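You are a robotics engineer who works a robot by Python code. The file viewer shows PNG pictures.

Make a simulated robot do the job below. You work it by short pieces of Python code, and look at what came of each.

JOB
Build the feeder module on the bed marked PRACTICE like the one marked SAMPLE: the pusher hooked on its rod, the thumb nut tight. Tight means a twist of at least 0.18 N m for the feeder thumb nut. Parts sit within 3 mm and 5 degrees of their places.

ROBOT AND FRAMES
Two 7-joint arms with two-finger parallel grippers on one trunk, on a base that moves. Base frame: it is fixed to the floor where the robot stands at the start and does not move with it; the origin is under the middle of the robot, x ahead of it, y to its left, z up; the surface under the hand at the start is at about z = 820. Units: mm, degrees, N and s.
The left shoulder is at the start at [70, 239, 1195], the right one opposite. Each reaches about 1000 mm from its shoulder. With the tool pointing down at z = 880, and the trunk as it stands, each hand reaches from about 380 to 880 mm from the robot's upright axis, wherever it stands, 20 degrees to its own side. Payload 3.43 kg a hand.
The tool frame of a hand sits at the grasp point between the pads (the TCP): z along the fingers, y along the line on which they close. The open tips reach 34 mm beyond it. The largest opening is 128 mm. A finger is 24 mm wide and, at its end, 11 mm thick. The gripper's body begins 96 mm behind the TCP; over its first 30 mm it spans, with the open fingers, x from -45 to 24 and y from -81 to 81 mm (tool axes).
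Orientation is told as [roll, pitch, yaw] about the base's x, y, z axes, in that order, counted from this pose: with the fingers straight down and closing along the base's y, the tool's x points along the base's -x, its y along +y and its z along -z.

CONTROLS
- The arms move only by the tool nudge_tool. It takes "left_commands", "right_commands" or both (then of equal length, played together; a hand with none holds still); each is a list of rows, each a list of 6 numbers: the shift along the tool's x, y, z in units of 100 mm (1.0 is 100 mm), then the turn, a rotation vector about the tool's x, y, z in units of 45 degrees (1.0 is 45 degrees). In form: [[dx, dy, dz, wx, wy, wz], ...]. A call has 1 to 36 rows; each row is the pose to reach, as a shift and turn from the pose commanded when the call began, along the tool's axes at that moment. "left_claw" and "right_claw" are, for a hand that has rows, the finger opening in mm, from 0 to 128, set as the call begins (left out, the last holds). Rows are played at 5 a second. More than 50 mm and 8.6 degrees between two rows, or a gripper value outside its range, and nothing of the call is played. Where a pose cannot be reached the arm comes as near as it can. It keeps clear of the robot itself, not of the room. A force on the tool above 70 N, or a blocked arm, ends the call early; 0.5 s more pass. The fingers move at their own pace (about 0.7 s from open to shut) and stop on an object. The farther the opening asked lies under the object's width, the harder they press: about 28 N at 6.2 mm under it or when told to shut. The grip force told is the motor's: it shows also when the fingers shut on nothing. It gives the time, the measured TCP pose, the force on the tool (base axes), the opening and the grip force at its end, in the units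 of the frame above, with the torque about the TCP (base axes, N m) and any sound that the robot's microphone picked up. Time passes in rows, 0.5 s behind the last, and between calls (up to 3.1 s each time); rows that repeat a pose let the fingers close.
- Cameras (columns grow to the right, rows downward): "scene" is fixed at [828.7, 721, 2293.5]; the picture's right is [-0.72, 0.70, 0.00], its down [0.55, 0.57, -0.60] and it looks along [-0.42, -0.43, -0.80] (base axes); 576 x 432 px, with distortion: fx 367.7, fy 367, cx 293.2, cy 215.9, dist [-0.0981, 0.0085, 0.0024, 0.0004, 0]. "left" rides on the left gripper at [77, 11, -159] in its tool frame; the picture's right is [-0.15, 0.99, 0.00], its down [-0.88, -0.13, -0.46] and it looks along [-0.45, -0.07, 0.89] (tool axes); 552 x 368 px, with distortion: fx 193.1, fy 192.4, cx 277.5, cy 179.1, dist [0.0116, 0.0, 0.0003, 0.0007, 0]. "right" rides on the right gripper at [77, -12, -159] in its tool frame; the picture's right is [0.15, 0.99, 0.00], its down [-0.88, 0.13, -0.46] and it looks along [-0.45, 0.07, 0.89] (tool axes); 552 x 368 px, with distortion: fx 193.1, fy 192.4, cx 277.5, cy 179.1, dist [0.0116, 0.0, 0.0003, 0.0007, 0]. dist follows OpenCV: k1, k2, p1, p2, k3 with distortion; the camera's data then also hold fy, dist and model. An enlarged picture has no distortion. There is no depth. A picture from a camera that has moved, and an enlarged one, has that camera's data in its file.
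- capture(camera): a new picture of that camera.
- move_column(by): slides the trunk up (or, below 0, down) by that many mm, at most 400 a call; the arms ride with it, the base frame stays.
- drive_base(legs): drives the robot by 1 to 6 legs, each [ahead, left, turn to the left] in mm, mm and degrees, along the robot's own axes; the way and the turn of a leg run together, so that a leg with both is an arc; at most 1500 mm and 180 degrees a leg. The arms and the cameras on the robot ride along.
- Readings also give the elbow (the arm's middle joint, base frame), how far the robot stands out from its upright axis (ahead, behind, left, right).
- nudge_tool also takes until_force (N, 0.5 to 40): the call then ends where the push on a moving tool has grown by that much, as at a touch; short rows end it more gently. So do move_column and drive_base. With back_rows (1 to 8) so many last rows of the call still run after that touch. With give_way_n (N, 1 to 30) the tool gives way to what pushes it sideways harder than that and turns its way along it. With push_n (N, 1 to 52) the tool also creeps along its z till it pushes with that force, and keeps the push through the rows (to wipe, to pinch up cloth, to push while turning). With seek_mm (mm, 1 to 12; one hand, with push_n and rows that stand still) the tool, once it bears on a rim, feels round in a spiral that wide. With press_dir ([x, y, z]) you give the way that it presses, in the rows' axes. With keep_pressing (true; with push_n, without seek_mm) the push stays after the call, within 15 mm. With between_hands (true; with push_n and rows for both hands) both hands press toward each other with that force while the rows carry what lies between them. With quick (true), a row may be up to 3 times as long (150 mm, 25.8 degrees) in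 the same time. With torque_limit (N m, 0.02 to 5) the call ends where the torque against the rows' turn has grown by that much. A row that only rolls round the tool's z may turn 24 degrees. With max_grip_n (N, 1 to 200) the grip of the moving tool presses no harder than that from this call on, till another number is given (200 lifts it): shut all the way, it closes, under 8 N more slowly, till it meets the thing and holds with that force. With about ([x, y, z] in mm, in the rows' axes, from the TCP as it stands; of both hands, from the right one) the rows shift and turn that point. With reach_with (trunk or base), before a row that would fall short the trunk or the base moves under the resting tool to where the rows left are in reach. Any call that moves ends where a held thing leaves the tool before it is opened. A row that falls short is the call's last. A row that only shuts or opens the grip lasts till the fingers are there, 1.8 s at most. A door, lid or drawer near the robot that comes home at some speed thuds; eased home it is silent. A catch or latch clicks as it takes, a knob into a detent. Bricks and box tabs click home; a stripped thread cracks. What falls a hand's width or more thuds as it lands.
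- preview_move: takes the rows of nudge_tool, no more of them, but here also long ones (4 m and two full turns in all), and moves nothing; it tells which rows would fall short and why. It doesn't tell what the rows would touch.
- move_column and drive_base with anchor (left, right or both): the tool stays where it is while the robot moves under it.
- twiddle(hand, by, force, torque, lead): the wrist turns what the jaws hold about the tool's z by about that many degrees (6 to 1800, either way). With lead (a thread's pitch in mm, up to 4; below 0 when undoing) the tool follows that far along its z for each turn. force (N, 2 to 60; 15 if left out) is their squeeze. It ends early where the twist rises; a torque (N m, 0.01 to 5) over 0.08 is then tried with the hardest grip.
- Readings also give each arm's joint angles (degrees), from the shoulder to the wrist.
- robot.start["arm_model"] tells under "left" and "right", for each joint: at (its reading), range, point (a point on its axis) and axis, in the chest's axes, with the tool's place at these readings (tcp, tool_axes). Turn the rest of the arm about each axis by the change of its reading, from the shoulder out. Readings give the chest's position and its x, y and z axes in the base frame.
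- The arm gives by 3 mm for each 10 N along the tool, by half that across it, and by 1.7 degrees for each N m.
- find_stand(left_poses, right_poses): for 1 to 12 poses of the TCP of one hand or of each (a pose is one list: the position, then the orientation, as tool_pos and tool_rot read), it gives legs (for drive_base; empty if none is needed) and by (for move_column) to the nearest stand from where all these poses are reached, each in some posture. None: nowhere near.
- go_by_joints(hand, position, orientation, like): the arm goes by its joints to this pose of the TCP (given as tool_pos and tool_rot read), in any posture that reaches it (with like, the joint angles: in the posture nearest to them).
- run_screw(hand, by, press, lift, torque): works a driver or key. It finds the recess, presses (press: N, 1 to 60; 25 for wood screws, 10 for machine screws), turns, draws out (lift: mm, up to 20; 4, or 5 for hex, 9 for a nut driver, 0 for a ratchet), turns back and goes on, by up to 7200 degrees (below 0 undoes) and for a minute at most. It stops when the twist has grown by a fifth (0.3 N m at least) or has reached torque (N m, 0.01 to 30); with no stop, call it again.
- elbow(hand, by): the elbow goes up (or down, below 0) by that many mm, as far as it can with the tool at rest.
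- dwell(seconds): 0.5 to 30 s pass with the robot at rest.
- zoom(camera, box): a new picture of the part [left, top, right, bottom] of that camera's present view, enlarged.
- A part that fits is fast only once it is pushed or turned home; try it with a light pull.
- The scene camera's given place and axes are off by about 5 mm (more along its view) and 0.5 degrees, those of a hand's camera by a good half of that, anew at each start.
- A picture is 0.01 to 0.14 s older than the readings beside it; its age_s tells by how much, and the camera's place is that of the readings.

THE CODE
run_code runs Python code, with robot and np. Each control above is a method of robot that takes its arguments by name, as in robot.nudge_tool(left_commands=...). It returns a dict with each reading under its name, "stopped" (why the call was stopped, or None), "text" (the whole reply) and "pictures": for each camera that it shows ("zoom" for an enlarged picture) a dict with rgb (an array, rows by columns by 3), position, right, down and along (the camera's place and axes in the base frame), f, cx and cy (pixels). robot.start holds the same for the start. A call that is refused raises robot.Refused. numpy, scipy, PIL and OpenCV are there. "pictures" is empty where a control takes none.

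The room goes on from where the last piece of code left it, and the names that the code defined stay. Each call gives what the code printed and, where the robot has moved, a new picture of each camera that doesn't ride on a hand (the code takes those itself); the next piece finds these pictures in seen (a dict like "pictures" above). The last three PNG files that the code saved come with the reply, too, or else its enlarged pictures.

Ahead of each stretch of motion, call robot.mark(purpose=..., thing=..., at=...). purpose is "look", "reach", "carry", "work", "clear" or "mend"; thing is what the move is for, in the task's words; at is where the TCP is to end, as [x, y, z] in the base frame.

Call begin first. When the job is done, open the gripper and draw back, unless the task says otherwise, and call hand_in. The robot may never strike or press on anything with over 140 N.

Request:
begin()

```text
The code runs in /workdir/runs/start0.
t: 0.0
left_tool_pos: [507.6, 125.4, 1084.4]
left_tool_rot: [0.0, 0.2, 0.1]
left_force: [1.0, 0.2, 0.9]
left_ft_torque: [-0.02, 0.0, -0.04]
left_grip_width: 127.9
left_gripper_force: 0.1
left_joint angles: [101.9, 34.2, -84.2, 116.5, -75.7, 96.7, -96.3]
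left_elbow: [437.3, 454.9, 1272.8]
right_tool_pos: [438.7, -284.1, 1179.3]
right_tool_rot: [0.0, 0.1, 0.0]
right_force: [0.0, 0.3, 0.7]
right_ft_torque: [0.01, 0.0, -0.01]
right_grip_width: 128.0
right_gripper_force: 0.0
right_joint angles: [100.7, 53.8, -62.9, 123.4, -63.2, 115.1, -102.8]
right_elbow: [338.7, -568.2, 1258.7]
trunk travel left (down, up): [-675.0, 265.0]
robot x, y, heading: [-2.6, -0.5, -0.1]
stands out: [552.0, 299.0, 523.0, 648.0]
chest position: [6.1, -0.2, 1193.4]
chest axes: [[1.0, 0.0, -0.0038], [0.0, 1.0, 0.0006], [0.0038, -0.0006, 1.0]]
at 0 s; pictures: scene
```

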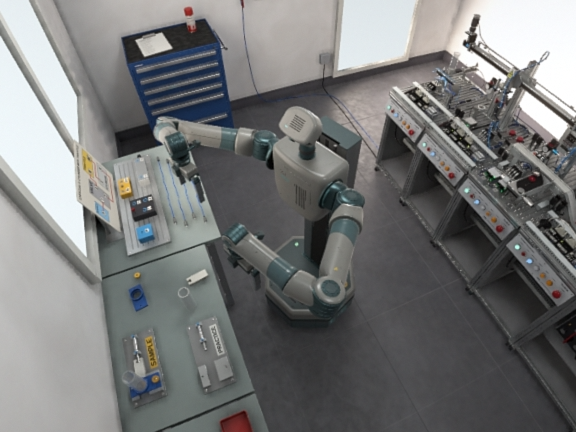

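```python
from PIL import Image
import json
def save(p,name): Image.fromarray(np.asarray(p['rgb']).astype(np.uint8)).save(name)
print({k:v for k,v in robot.start.items() if k not in('pictures','text')})
r=robot.zoom(camera='scene',box=[100,255,260,415]); z0=r['pictures']['zoom']; save(z0,'a.png')
print({k:v for k,v in z0.items() if k!='rgb'}, z0['rgb'].shape)
r=robot.zoom(camera='scene',box=[105,320,185,415]); z1=r['pictures']['zoom']; save(z1,'b.png')
r=robot.zoom(camera='scene',box=[115,255,215,330]); z2=r['pictures']['zoom']; save(z2,'c.png')
```

```text
{'stopped': None, 't': 0.0, 'left_tool_pos': [507.6, 125.4, 1084.4], 'left_tool_rot': [0.0, 0.2, 0.1], 'left_force': [1.0, 0.2, 0.9], 'left_ft_torque': [-0.02, 0.0, -0.04], 'left_grip_width': 127.9, 'left_gripper_force': 0.1, 'left_joint angles': [101.9, 34.2, -84.2, 116.5, -75.7, 96.7, -96.3], 'left_elbow': [437.3, 454.9, 1272.8], 'right_tool_pos': [438.7, -284.1, 1179.3], 'right_tool_rot': [0.0, 0.1, 0.0], 'right_force': [0.0, 0.3, 0.7], 'right_ft_torque': [0.01, 0.0, -0.01], 'right_grip_width': 128.0, 'right_gripper_force': 0.0, 'right_joint angles': [100.7, 53.8, -62.9, 123.4, -63.2, 115.1, -102.8], 'right_elbow': [338.7, -568.2, 1258.7], 'trunk travel left (down, up)': [-675.0, 265.0], 'robot x, y, heading': [-2.6, -0.5, -0.1], 'stands out': [552.0, 299.0, 523.0, 648.0], 'chest position': [6.1, -0.2, 1193.4], 'chest axes': [[1.0, 0.0, -0.0038], [0.0, 1.0, 0.0006], [0.0038, -0.0006, 1.0]], 'arm_model': {'left': {'at': [101.9, 34.23, -84.15, 116.5, -75.68, 96.66, -96.34], 'range': [[-66.0, 170.0], [-23.0, 147.0], [-147.0, 147.0], [2.0, 144.0], [-164.0, 164.0], [-115.0, 115.0], [-172.0, 172.0]], 'point': [[65.4, 164.0, 0.5], [65.4, 240.2, 0.5], [169.3, 312.5, 22.7], [428.9, 454.3, 81.8], [472.0, 352.5, 102.7], [497.1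, 126.6, 129.5], [497.5, 126.5, 74.5]], 'axis': [[0.0, -1.0, 0.0006], [-0.2099, 0.0006, 0.9777], [-0.8084, -0.5626, -0.1732], [0.2649, -0.0848, -0.9606], [-0.1097, 0.987, -0.1174], [0.9938, 0.1113, 0.0067], [-0.0068, 0.0008, 1.0]], 'slides': [False, False, False, False, False, False, False], 'tcp': [498.7, 126.4, -106.5], 'tool_axes': [[-1.0, -0.0009, -0.0068], [-0.0009, 1.0, -0.0008], [0.0068, -0.0008, -1.0]]}, 'right': {'at': [100.66, 53.8, -62.89, 123.36, -63.2, 115.11, -102.83], 'range': [[-66.0, 170.0], [-23.0, 147.0], [-147.0, 147.0], [2.0, 144.0], [-164.0, 164.0], [-115.0, 115.0], [-172.0, 172.0]], 'point': [[65.4, -162.6, 0.7], [65.4, -238.7, 0.8], [139.9, -342.4, 15.2], [334.1, -567.2, 67.8], [382.4, -484.7, 127.1], [427.8, -282.5, 224.4], [428.1, -282.6, 169.4]], 'axis': [[0.0, -1.0, 0.0006], [0.1888, -0.0006, -0.982], [0.58, -0.8069, 0.112], [-0.5292, -0.2686, 0.8049], [0.1984, 0.8831, 0.4252], [-0.975, 0.2223, -0.0067], [0.0067, -0.0006, -1.0]], 'slides': [False, False, False, False, False, False, False], 'tcp': [429.4, -282.7, -11.6], 'tool_axes': [[-1.0, 0.0002, -0.0067], [0.0002, 1.0, -0.0006], [0.0067, -0.0006, -1.0]]}}}
{'position': array([ 828.7,  721. , 2293.5]), 'right': array([-0.7187,  0.6953,  0.    ]), 'down': array([ 0.5538,  0.5725, -0.6046]), 'along': array([-0.4204, -0.4346, -0.7965]), 'f': 932.0, 'cx': 589.8, 'cy': -99.5, 'age_s': 0.033} (435, 576, 3)
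at 0 s; pictures: a.png, b.png, c.png
```

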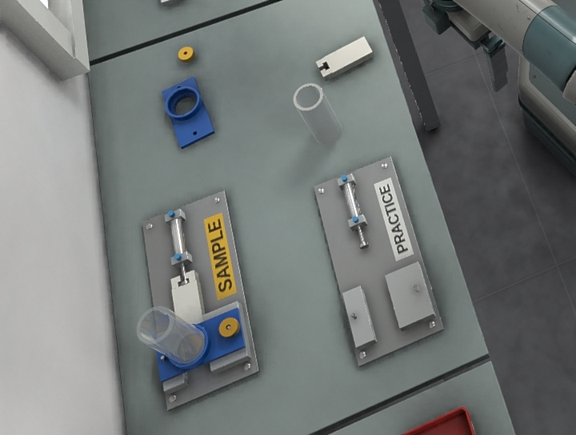

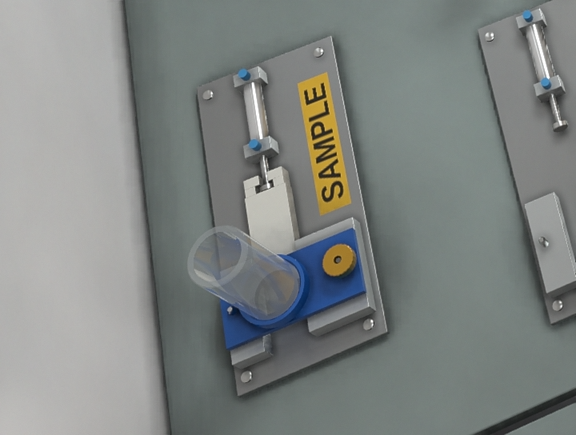

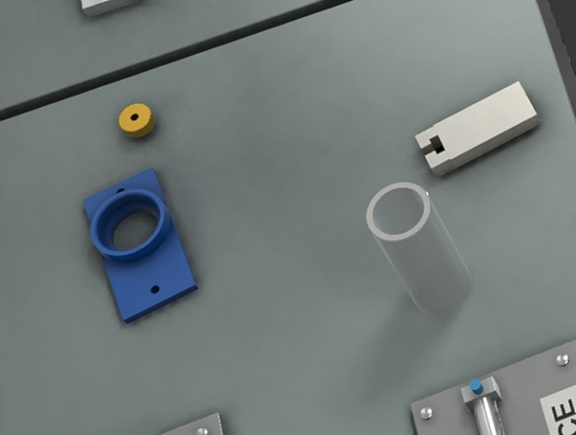

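```python
r=robot.zoom(camera='scene',box=[175,315,255,395]); z3=r['pictures']['zoom']; save(z3,'a.png')
r=robot.capture(camera='left'); l0=r['pictures']['left']; save(l0,'b.png')
print({k:v for k,v in l0.items() if k!='rgb'})
r=robot.capture(camera='right'); r0=r['pictures']['right']; save(r0,'c.png')
def ray(p,u,v):
    import cv2
    fy=p.get('fy',p['f'])
    if 'dist' in p and p['dist'] is not None:
        K=np.array([[p['f'],0,p['cx']],[0,fy,p['cy']],[0,0,1.]])
        x,y=cv2.undistortPoints(np.array([[[u,v]]],float),K,np.array(p['dist'],float))[0,0]
    else:
        x=(u-p['cx'])/p['f']; y=(v-p['cy'])/fy
    d=np.array(p['right'])*x+np.array(p['down'])*y+np.array(p['along'])
    return np.array(p['position'],float), d/np.linalg.norm(d)
def hit(p,u,v,z):
    o,d=ray(p,u,v); return o+d*(z-o[2])/d[2]
np.set_printoptions(precision=1,suppress=True)
for n,(u,v,z) in dict(nut=(135,118,832),ring=(129,220,845),h1=(121,190,828),h2=(154,289,828),tube=(440,288,820),push=(478,122,840)).items(): print(n,hit(z2,u,v,z))
for n,(u,v,z) in dict(p1=(314,186,826),p2=(391,157,826),p3=(443,329,826),p4=(359,364,826),s1=(141,221,826),s2=(225,190,826),s3=(259,372,826),s4=(168,409,826)).items(): print(n,hit(z0,u,v,z))
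```

```text
{'position': array([ 430.6,  136.1, 1242.1]), 'right': array([1.447e-01, 9.895e-01, 8.000e-04]), 'down': array([ 0.881 , -0.1292,  0.4552]), 'along': array([ 0.4505, -0.0651, -0.8904]), 'f': 193.1, 'cx': 277.5, 'cy': 179.1, 'fy': 192.4, 'dist': array([0.0116, 0.    , 0.0003, 0.0007, 0.    ]), 'model': 'radial', 'age_s': 0.044}
nut [ 799.6 -326.9  832. ]
ring [ 848.2 -240.8  845. ]
h1 [ 839.9 -279.8  828. ]
h2 [ 863.6 -186.9  828. ]
tube [703.9 -38.4 820. ]
push [ 602.4 -125.2  840. ]
p1 [771.8  25.9 826. ]
p2 [653.9  72.7 826. ]
p3 [756.9 337.3 826. ]
p4 [872.8 290.2 826. ]
s1 [ 998.4 -115.5  826. ]
s2 [877.8 -67.6 826. ]
s3 [981.6 199.5 826. ]
s4 [1098.4  151.8  826. ]
at 0 s; pictures: a.png, b.png, c.png
```

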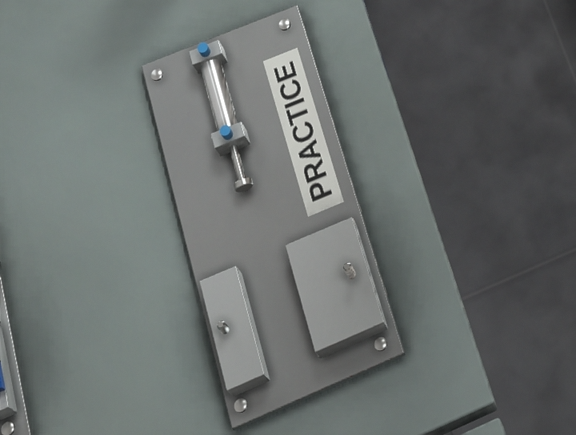

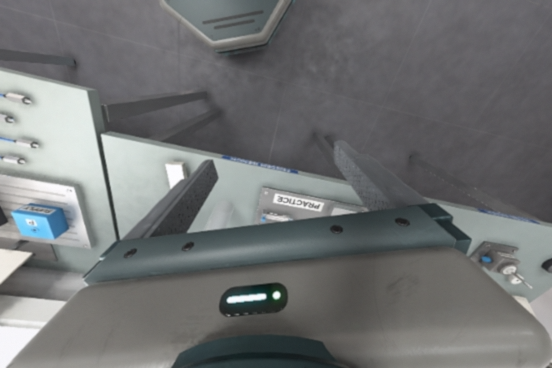

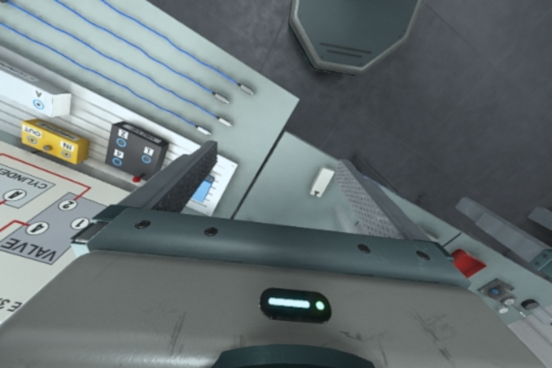

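```python
def Z(cam,cx,cy,w=96,name=None):
    h=w*0.75 if cam=='scene' else w*2/3
    p=robot.zoom(camera=cam,box=[cx-w/2,cy-h/2,cx+w/2,cy+h/2])['pictures']['zoom']
    if name: 
        im=Image.fromarray(p['rgb']); im.resize((im.width*2,im.height*2),Image.BICUBIC).save(name)
    return p
s1=Z('scene',143,380,56,'a.png'); s2=Z('scene',140,352,56,'b.png'); s3=Z('scene',214,372,56,'c.png')
print(s1['f'],s1['rgb'].shape)
```

```text
3360.3 (435, 576, 3)
at 0 s; pictures: a.png, b.png, c.png
```

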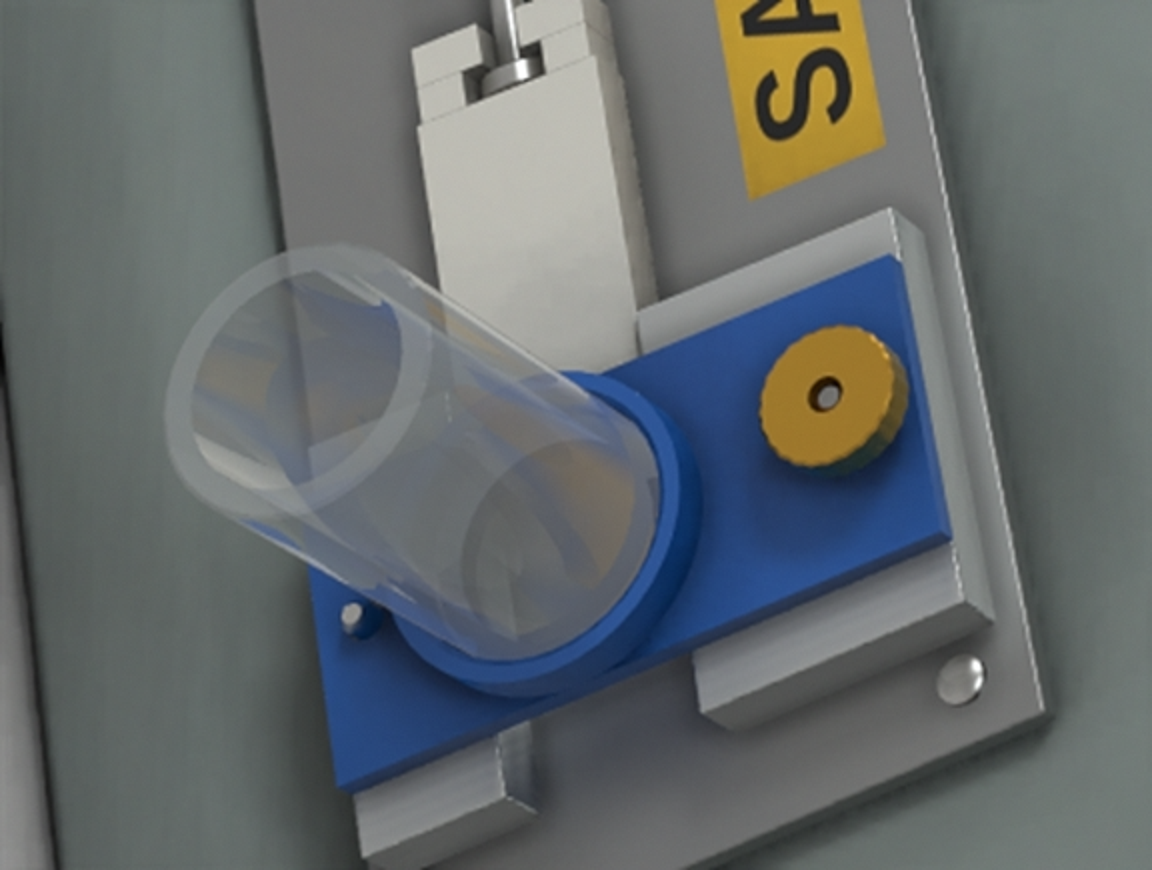

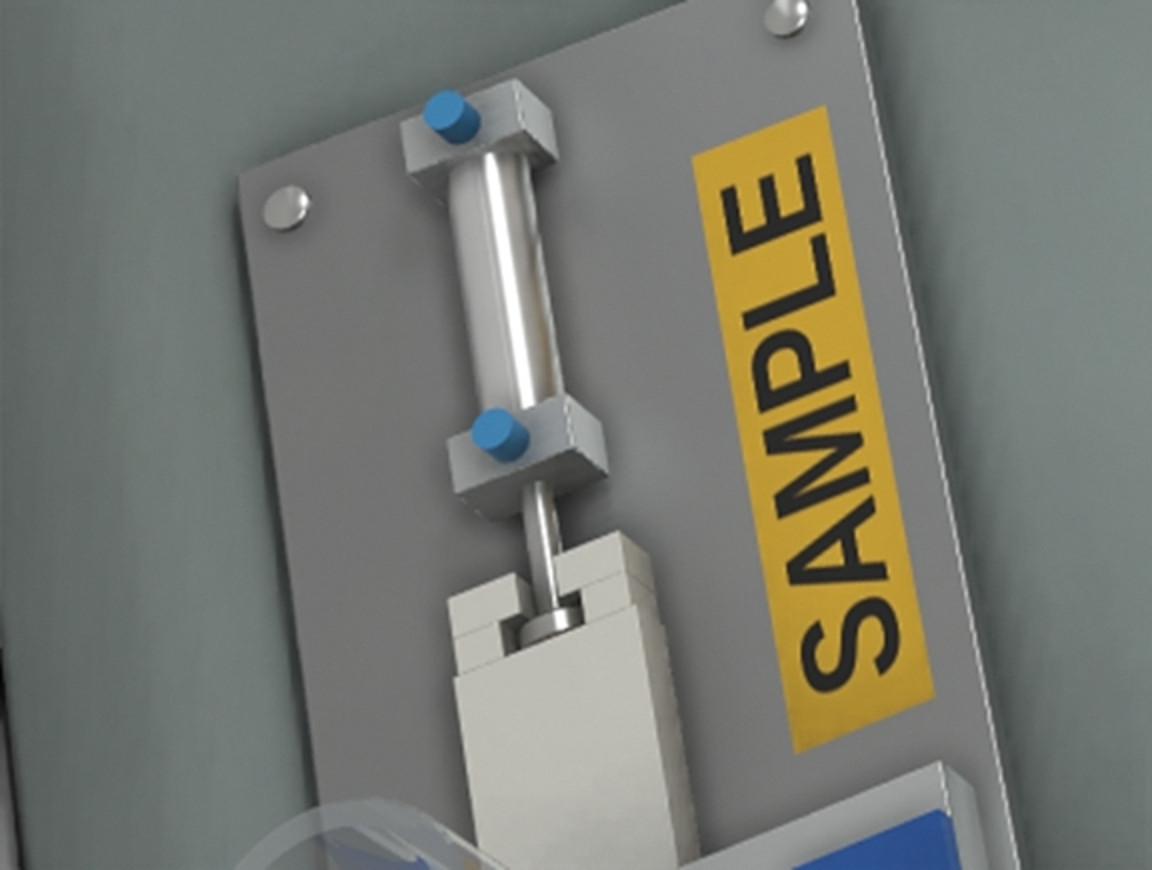

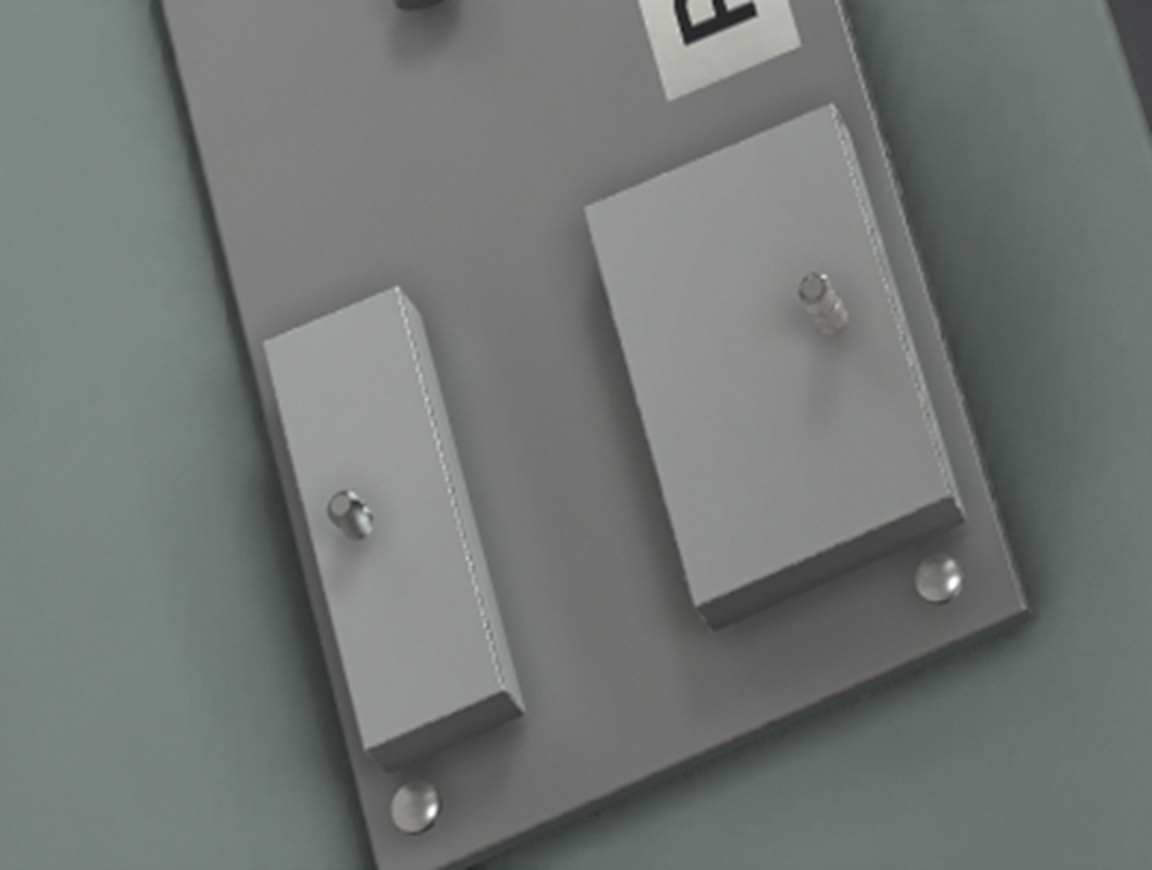

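```python
s4=Z('scene',192,283,50,'a.png'); s5=Z('scene',138,290,56,'b.png'); s6=Z('scene',205,338,56,'c.png')
```

```text
at 0 s; pictures: a.png, b.png, c.png
```

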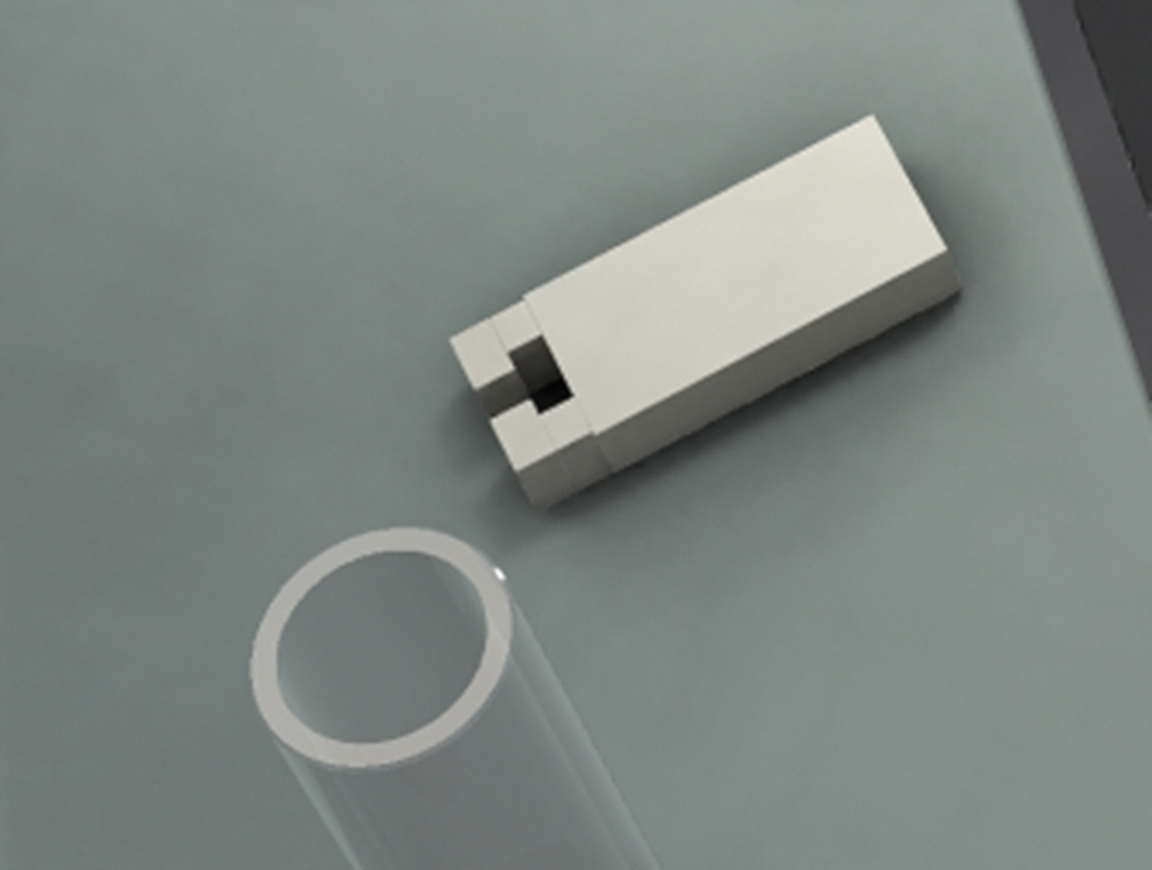

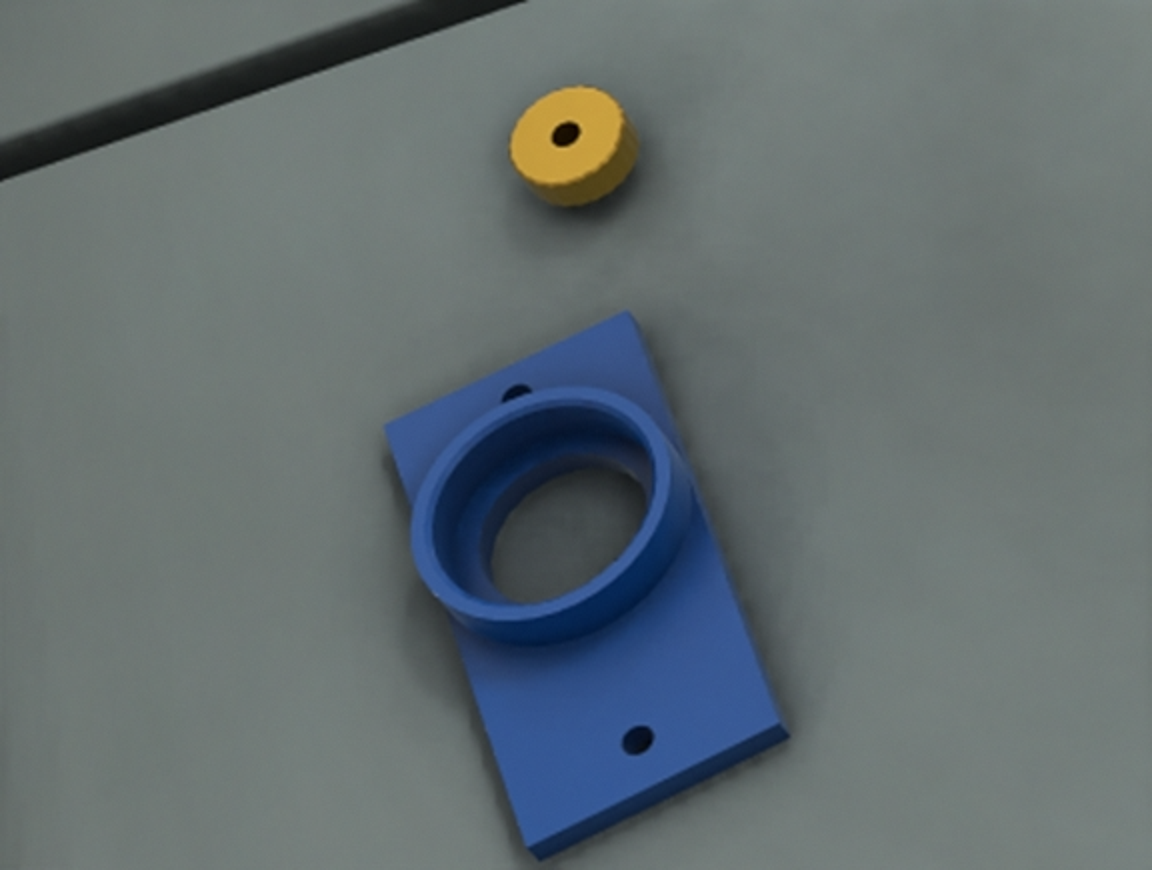

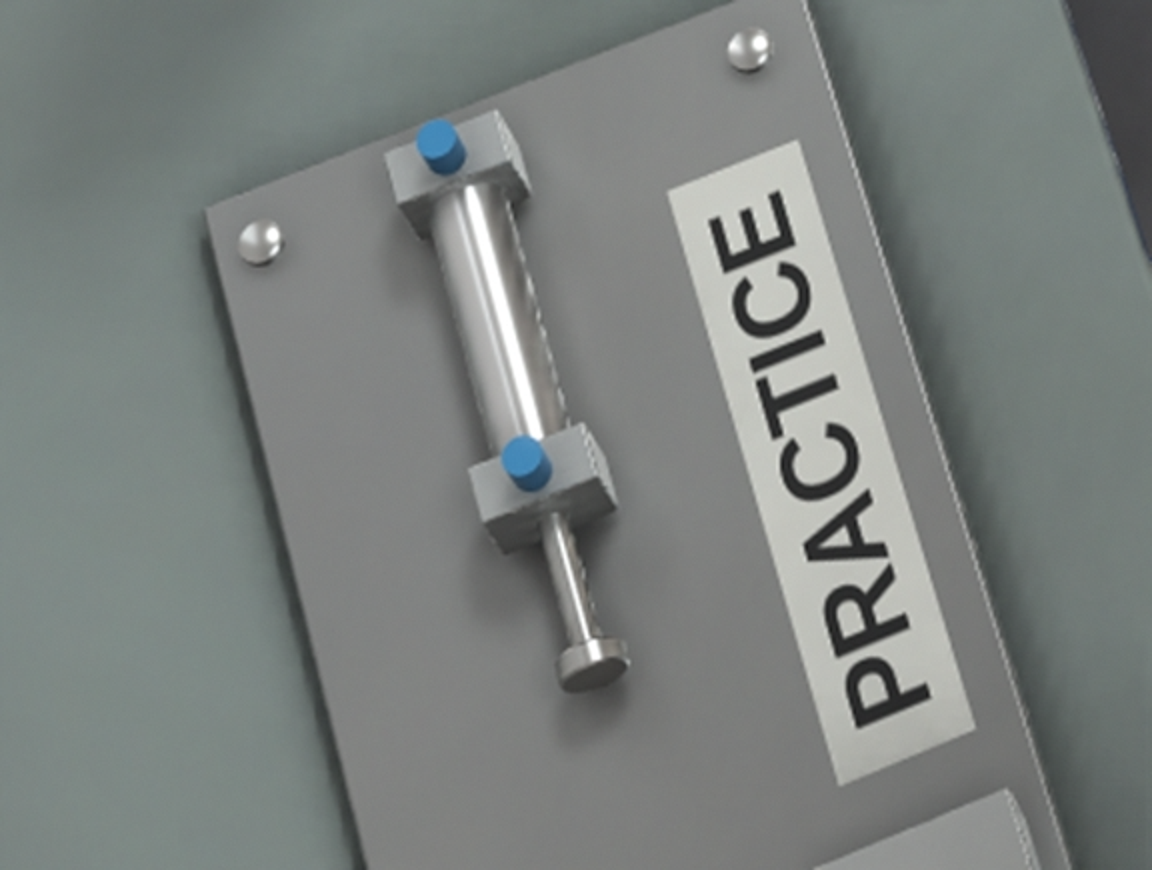

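```python
def h2(p,u,v,z): return hit(p,(u+.5)/2-.5,(v+.5)/2-.5,z)
def r2(p,u,v): return ray(p,(u+.5)/2-.5,(v+.5)/2-.5)
def height(p,top,bot,zb):
    b=h2(p,*bot,zb); o,d=r2(p,*top)
    t=np.dot(b[:2]-o[:2],d[:2])/np.dot(d[:2],d[:2]); q=o+t*d
    return q[2]-zb, np.linalg.norm(q[:2]-b[:2])
print('pusher h',height(s4,(947,248),(962,290),820),height(s4,(518,471),(540,510),820))
print('plate h',height(s5,(780,723),(790,737),820),height(s5,(527,847),(539,861),820))
print('block h',height(s3,(950,497),(965,520),826),height(s3,(696,606),(714,630),826),height(s3,(503,689),(524,712),826))
print('stud',height(s3,(813,287),(832,320),845),'pin',height(s3,(341,503),(357,524),845))
print('cyl blk',height(s6,(600,477),(619,508),826))
P=[h2(s4,*q,838) for q in [(873,114),(947,248),(596,434),(524,295),(450,338),(518,471),(509,349),(541,334),(573,397),(539,414),(477,389),(491,419)]]
for q in P: print(q)
d=lambda a,b: np.linalg.norm(a-b).round(1)
print('w',d(P[0],P[1]),d(P[2],P[3]),d(P[4],P[5]),'l',d(P[0],P[4]),d(P[1],P[5]),d(P[0],P[3]),'slot',d(P[6],P[7]),d(P[7],P[8]),d(P[10],P[11]))
B=[h2(s5,*q,826) for q in [(384,427),(629,310),(780,723),(527,847),(517,397),(638,740)]]
for q in B: print(q)
print(d(B[0],B[1]),d(B[2],B[3]),d(B[1],B[2]),d(B[0],B[3]),'holes',d(B[4],B[5]))
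K=[h2(s3,*q,845) for q in [(264,342),(398,287),(503,689),(366,750),(585,208),(833,104),(950,497),(696,606),(357,524),(832,320)]]
for q in K: print(q)
print('gap',d(K[1],K[4]),d(K[2],K[7]),'len',d(K[1],K[2]),'pins',d(K[8],K[9]))
print('head',h2(s6,557,672,836),h2(s6,629,655,836),h2(s6,594,674,836))
sc=robot.start['pictures']['scene']
print('edge',hit(sc,205,244,820),hit(sc,254,391,820))
```

```text
pusher h (np.float64(17.474135987369664), np.float64(0.2555553563593566)) (np.float64(17.33569978279411), np.float64(0.4065273828222775))
plate h (np.float64(7.319094968906711), np.float64(0.16288634397956966)) (np.float64(7.64959686837733), np.float64(0.0653334531245288))
block h (np.float64(18.997277258505164), np.float64(0.45324512232993275)) (np.float64(20.23715540831563), np.float64(0.2504910562286913)) (np.float64(20.487744191891807), np.float64(0.3452390489452689))
stud (np.float64(23.967297588229712), np.float64(0.18221255862197042)) pin (np.float64(15.79849587991498), np.float64(0.13250009051442801))
cyl blk (np.float64(19.280475378860956), np.float64(0.1595337830006794))
[ 556.5 -134.3  838. ]
[563.6 -99.4 838. ]
[ 637.1 -113.9  838. ]
[ 629.9 -149.1  838. ]
[ 645.8 -151.3  838. ]
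[ 652.6 -117.8  838. ]
[ 638.8 -141.2  838. ]
[ 632.4 -139.6  838. ]
[ 635.8 -123.7  838. ]
[ 642.6 -125.3  838. ]
[ 648.3 -138.3  838. ]
[ 650.  -130.9  838. ]
w 35.6 35.9 34.1 l 90.9 90.9 74.9 slot 6.6 16.2 7.6
[ 866.5 -294.2  826. ]
[ 811.8 -281.7  826. ]
[ 838.9 -168.9  826. ]
[ 893.3 -181.9  826. ]
[ 841.1 -279.9  826. ]
[ 863.4 -187.1  826. ]
56.1 56.0 116.0 115.5 holes 95.4
[833.9 200.3 845. ]
[808.9 210.1 845. ]
[837.6 284.4 845. ]
[862.7 275.  845. ]
[773.4 223.6 845. ]
[725.7 241.9 845. ]
[754.9 316.5 845. ]
[802.2 298.1 845. ]
[840.3 240.6 845. ]
[751.2 274.6 845. ]
gap 38.0 38.0 len 79.6 pins 95.4
head [775.7 158.5 836. ] [763.5 165.7 836. ] [770.7 163.9 836. ]
edge [ 471.5 -255.1  820. ] [731.1 408.2 820. ]
at 0 s; pictures: none, as the robot has not moved
```

```python
l1=Z('left',180,175,70,'a.png'); l2=Z('left',298,205,92,'b.png'); rr1=Z('right',322,182,70,'c.png')
print(l1['f'],l1['rgb'].shape)
```

```text
1532.4 (372, 552, 3)
at 0 s; pictures: a.png, b.png, c.png
```

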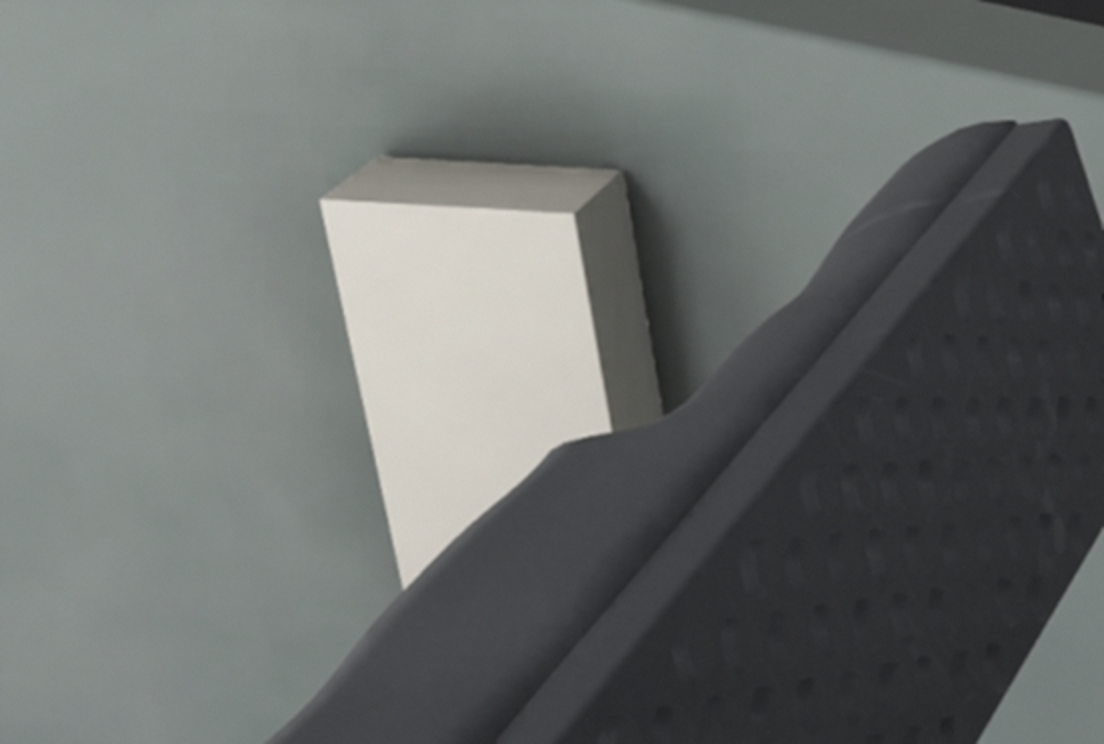

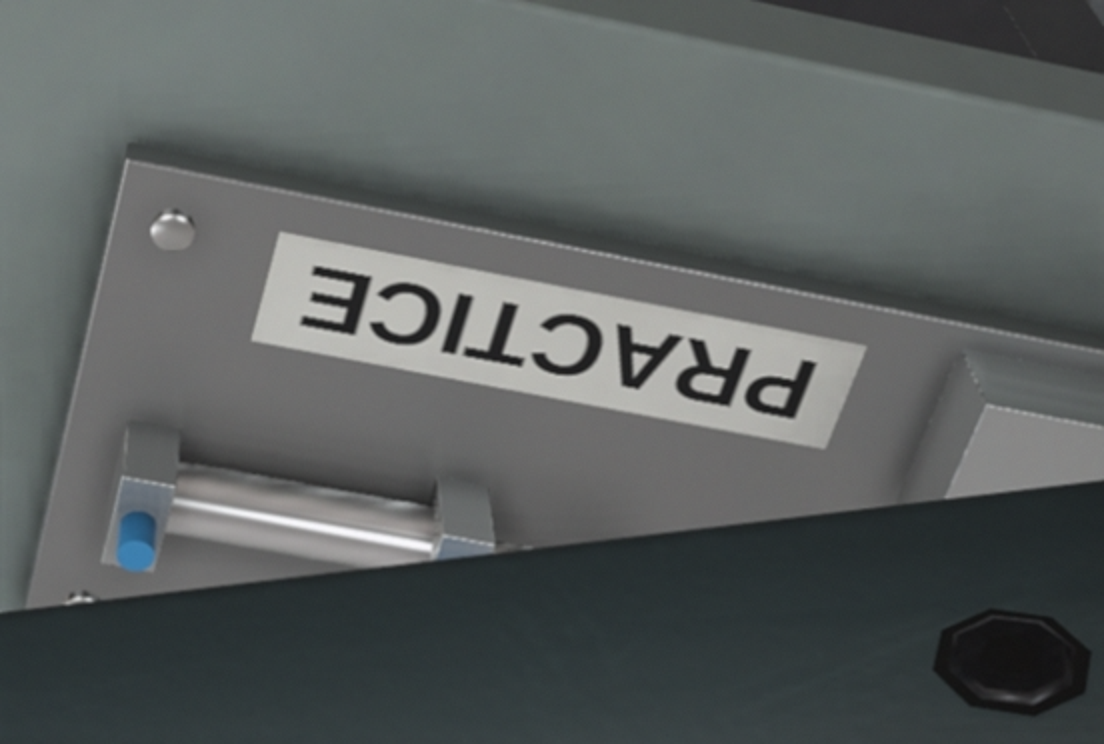

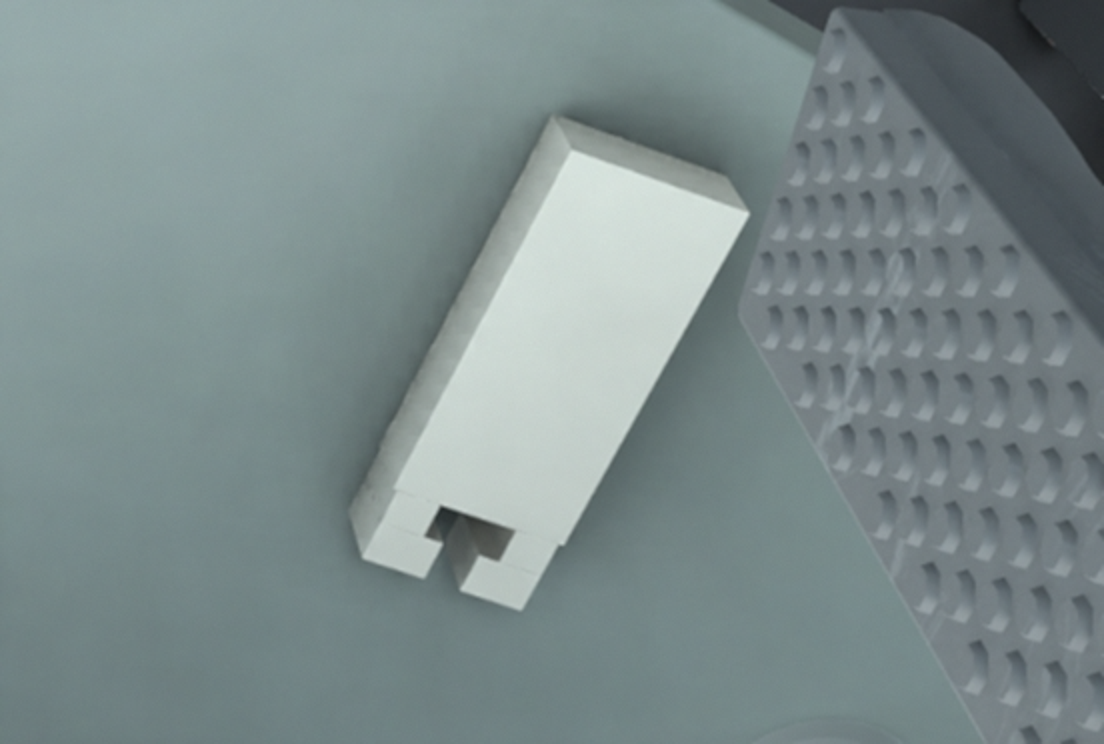

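```python
def tri(rays):
    A=np.zeros((3,3));b=np.zeros(3)
    for o,dd in rays:
        M=np.eye(3)-np.outer(dd,dd);A+=M;b+=M@o
    x=np.linalg.solve(A,b)
    return x,[round(float(np.linalg.norm(np.cross(x-o,dd))),2) for o,dd in rays]
for a,b,c in [((873,114),(320,199),(571,151)),((947,248),(575,213),(750,213))]:
    print(tri([r2(s4,*a),r2(l1,*b),r2(rr1,*c)]),tri([r2(l1,*b),r2(rr1,*c)]), h2(s4,*a,838),h2(l1,*b,838),h2(rr1,*c,838))
for a,b in [((798,140),(279,232)),((668,191),(251,341)),((976,729),(868,346)),((839,786),(826,449))]:
    print(tri([r2(s6,*a),r2(l2,*b)]),h2(s6,*a,828),h2(l2,*b,828))
print('bed thick',height(l2,(127,160),(128,143),820))
Z('scene',300,285,110,'a.png'); Z('scene',187,303,50,'b.png'); Z('left',277,180,260,'c.png')
```

```text
(array([ 558.5, -134.7,  841. ]), [2.48, 1.29, 1.32]) (array([ 559.4, -135.7,  841.1]), [0.13, 0.13]) [ 556.5 -134.3  838. ] [ 560.5 -137.9  838. ] [ 560.5 -134.8  838. ]
(array([565.7, -99.8, 841. ]), [2.48, 1.38, 1.24]) (array([ 566.6, -100.9,  841.2]), [0.2, 0.2]) [563.6 -99.4 838. ] [ 567.9 -102.8  838. ] [567.7 -99.6 838. ]
(array([676.7,  97.5, 828.4]), [3.53, 3.53]) [675.4 100.9 828. ] [679.   94.4 828. ]
(array([702.5,  87.6, 828.7]), [3.49, 3.49]) [701.3  90.9 828. ] [705.   84.4 828. ]
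(array([724.1, 218.2, 825.9]), [3.96, 3.96]) [722.2 222.4 828. ] [725.4 214.8 828. ]
(array([750.2, 208.1, 825.9]), [3.89, 3.89]) [748.4 212.3 828. ] [751.3 204.7 828. ]
bed thick (np.float64(7.0950730682170615), np.float64(0.276363086659842))
at 0 s; pictures: a.png, b.png, c.png
```

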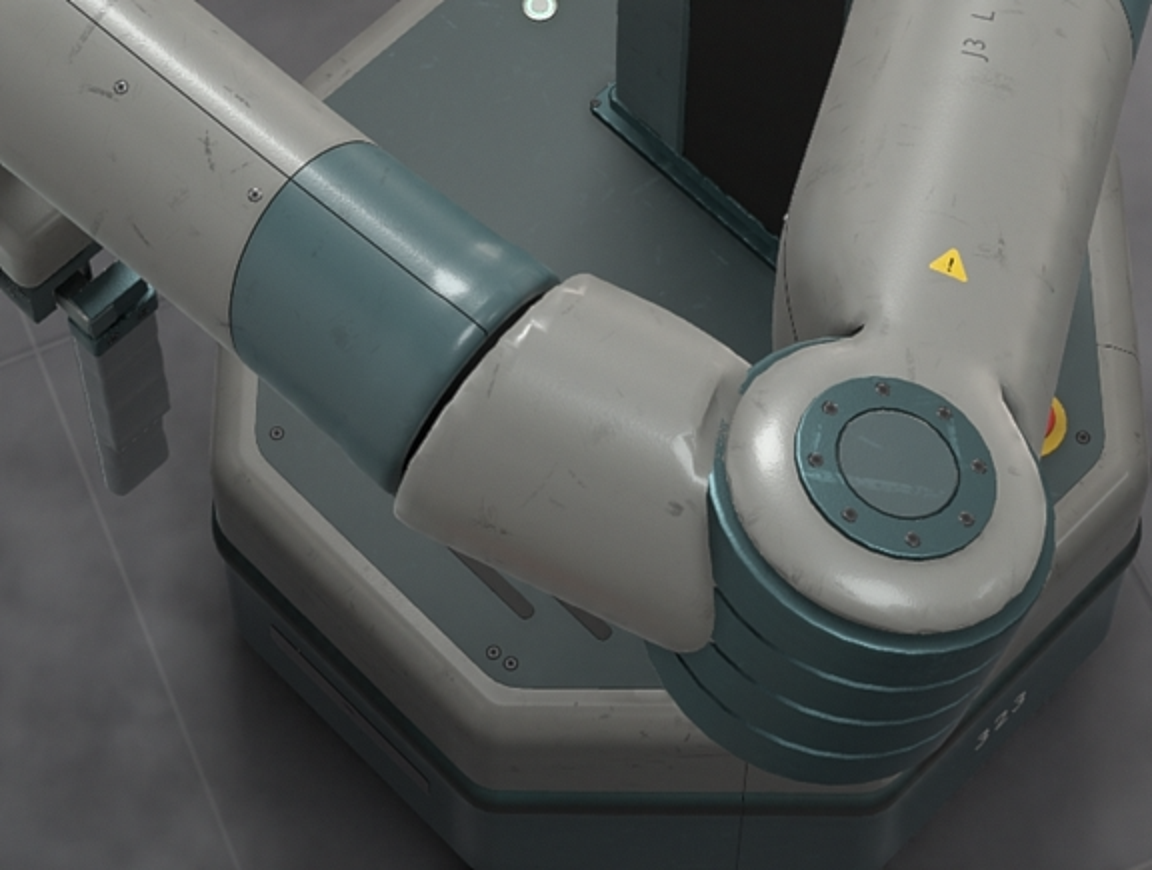

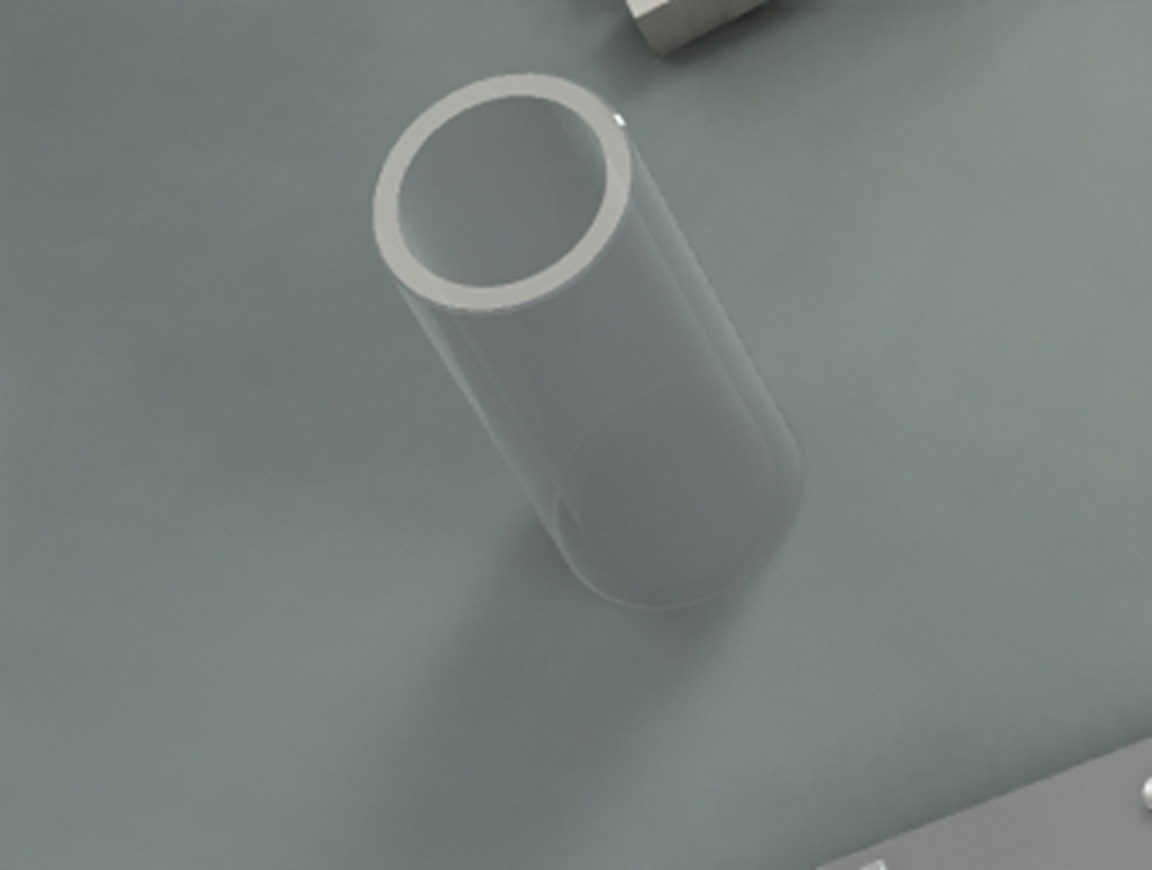

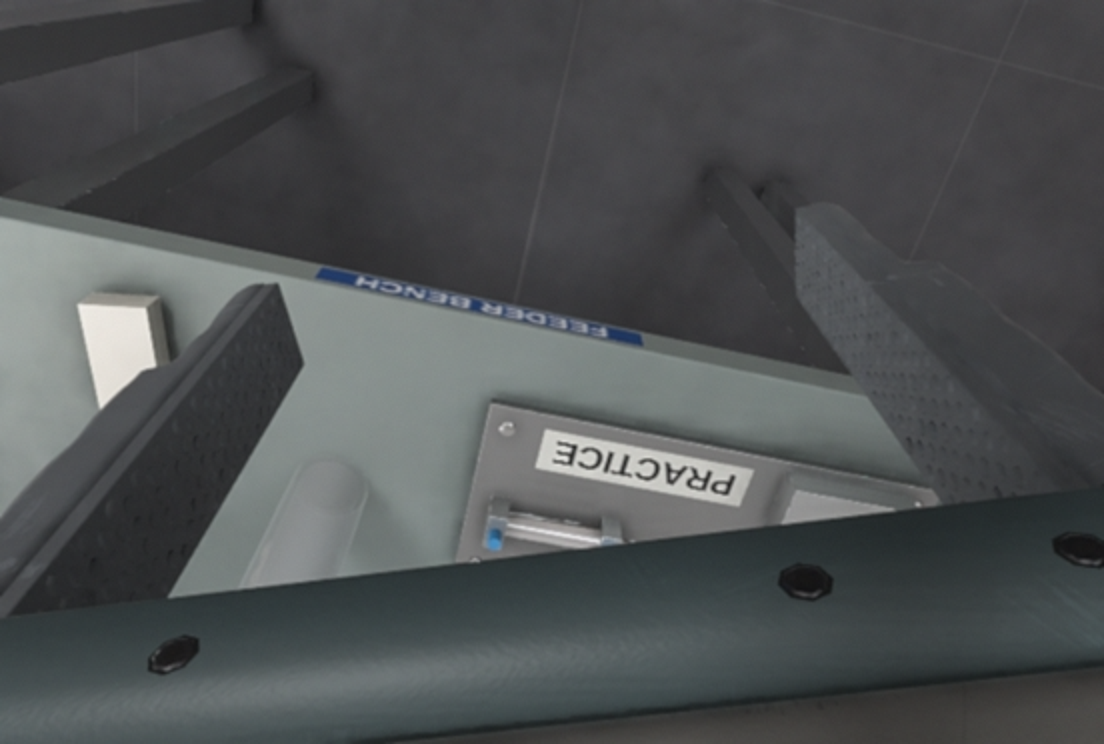

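```python
from scipy.spatial.transform import Rotation as Ro, Slerp
R0=np.diag([-1.,1,-1])
def Rm(rot): return Ro.from_euler('xyz',rot,degrees=True).as_matrix()@R0
S=robot.start
def upd(r,show=True):
    global S
    S=r
    if show:
        print('t',r['t'],'stopped:',r['stopped'],'| pos',r['left_tool_pos'],'rot',r['left_tool_rot'],'F',r['left_force'],'T',r['left_ft_torque'],'w',r['left_grip_width'],'gf',r['left_gripper_force'],'q',r['left_joint angles'])
        ex={k:v for k,v in r.items() if k not in robot.start}
        if ex: print(ex)
    return r
robot.mark(purpose='reach',thing='pusher',at=[607,-127,930])
r=upd(robot.drive_base(legs=[[165,-15,-22]]))
print(r['text'])
```

```text
t 2.1 stopped: None | pos [676.4, -117.2, 1083.8] rot [0.1, 0.1, -21.6] F [0.5, 0.3, 0.6] T [0.02, 0.0, 0.0] w 127.9 gf 0.0 q [101.9, 34.2, -84.2, 116.4, -75.6, 96.7, -96.4]
t: 2.1
left_tool_pos: [676.4, -117.2, 1083.8]
left_tool_rot: [0.1, 0.1, -21.6]
left_force: [0.5, 0.3, 0.6]
left_ft_torque: [0.02, 0.0, 0.0]
left_grip_width: 127.9
left_gripper_force: 0.0
left_joint angles: [101.9, 34.2, -84.2, 116.4, -75.6, 96.7, -96.4]
left_elbow: [727.8, 214.4, 1274.6]
right_tool_pos: [461.4, -472.1, 1177.7]
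right_tool_rot: [0.1, 0.1, -21.7]
right_force: [-0.4, -0.1, 0.5]
right_ft_torque: [0.03, 0.02, 0.01]
right_grip_width: 128.0
right_gripper_force: 0.1
right_joint angles: [100.6, 53.8, -62.9, 123.3, -63.2, 115.1, -102.9]
right_elbow: [264.0, -702.2, 1258.1]
trunk travel left (down, up): [-675.0, 265.0]
robot x, y, heading: [158.1, -47.6, -21.9]
stands out: [554.0, 299.0, 522.0, 649.0]
chest position: [163.0, -49.5, 1193.0]
chest axes: [[0.9292, -0.3694, -0.0047], [0.3694, 0.9293, 0.001], [0.004, -0.0027, 1.0]]
at 2 s; pictures: scene
```

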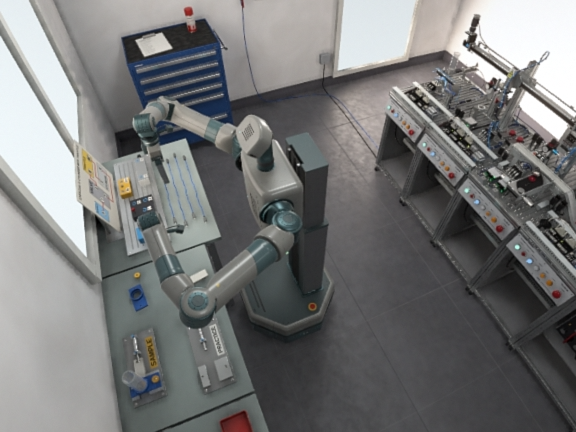

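```python
def cap(cam='left',name=None):
    p=robot.capture(camera=cam)['pictures'][cam]
    if name:
        im=Image.fromarray(p['rgb']); im.resize((im.width*2,im.height*2),Image.BICUBIC).save(name)
    return p
def proj(p,X):
    v=np.asarray(X,float)-p['position']; z=v@p['along']; x=(v@p['right'])/z; y=(v@p['down'])/z
    if 'dist' in p:
        k1,k2,p1,p2,k3=p['dist']; r=x*x+y*y; s=1+k1*r+k2*r*r
        x,y=x*s+2*p1*x*y+p2*(r+2*x*x), y*s+p1*(r+2*y*y)+2*p2*x*y
    return np.array([p['f']*x+p['cx'],p.get('fy',p['f'])*y+p['cy']]).T
def ZX(cam,X,w,name=None):
    p=cap(cam); u,v=proj(p,X); H,W=p['rgb'].shape[:2]; h=w*H/W
    u=np.clip(u,w/2,W-w/2); v=np.clip(v,h/2,H-h/2)
    q=Z(cam,u,v,w,name); q['tp']=np.array(S['left_tool_pos']); q['tr']=np.array(S['left_tool_rot']); return q
cap('left','a.png')
A1=ZX('left',[608,-127,838],70,'b.png'); A2=ZX('left',[706,-42,890],92,'c.png')
def rows_for(poses,base=None):
    p0,Rr=base if base is not None else (np.array(S['left_tool_pos']),Rm(S['left_tool_rot']))
    out=[]
    for p,Rt in poses:
        out.append([*(Rr.T@(np.asarray(p)-p0)/100),*(Ro.from_matrix(Rr.T@Rt).as_rotvec(degrees=True)/45)])
    return [[float(x) for x in r] for r in out]
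seq=[([640,-122,1030],70),([608,-127,980],150),([608,-127,857],169),([608,-127,1020],160),([785,190,950],69),([785,190,865],69),([850,-245,1020],76),([850,-245,857],76),([810,250,880],159),([800,-327,857],60),([752,270,890],100),([752,270,890],200),([704,-40,920],100)]
print(robot.preview_move(left_commands=rows_for([(p,Rm([0,0,y])) for p,y in seq]))['text'])
```

```text
left hand would fall short: row 3, 4, 5, 9, 10, 12, 13 (row 3: joint 7 at its end (1 is at the shoulder); short by 27.0 mm and 76.0 degrees; another posture of the arm reaches the last pose; with reach_with the robot looks for a place from which the rows are in reach)
at 2 s; pictures: scene, a.png, b.png, c.png
```

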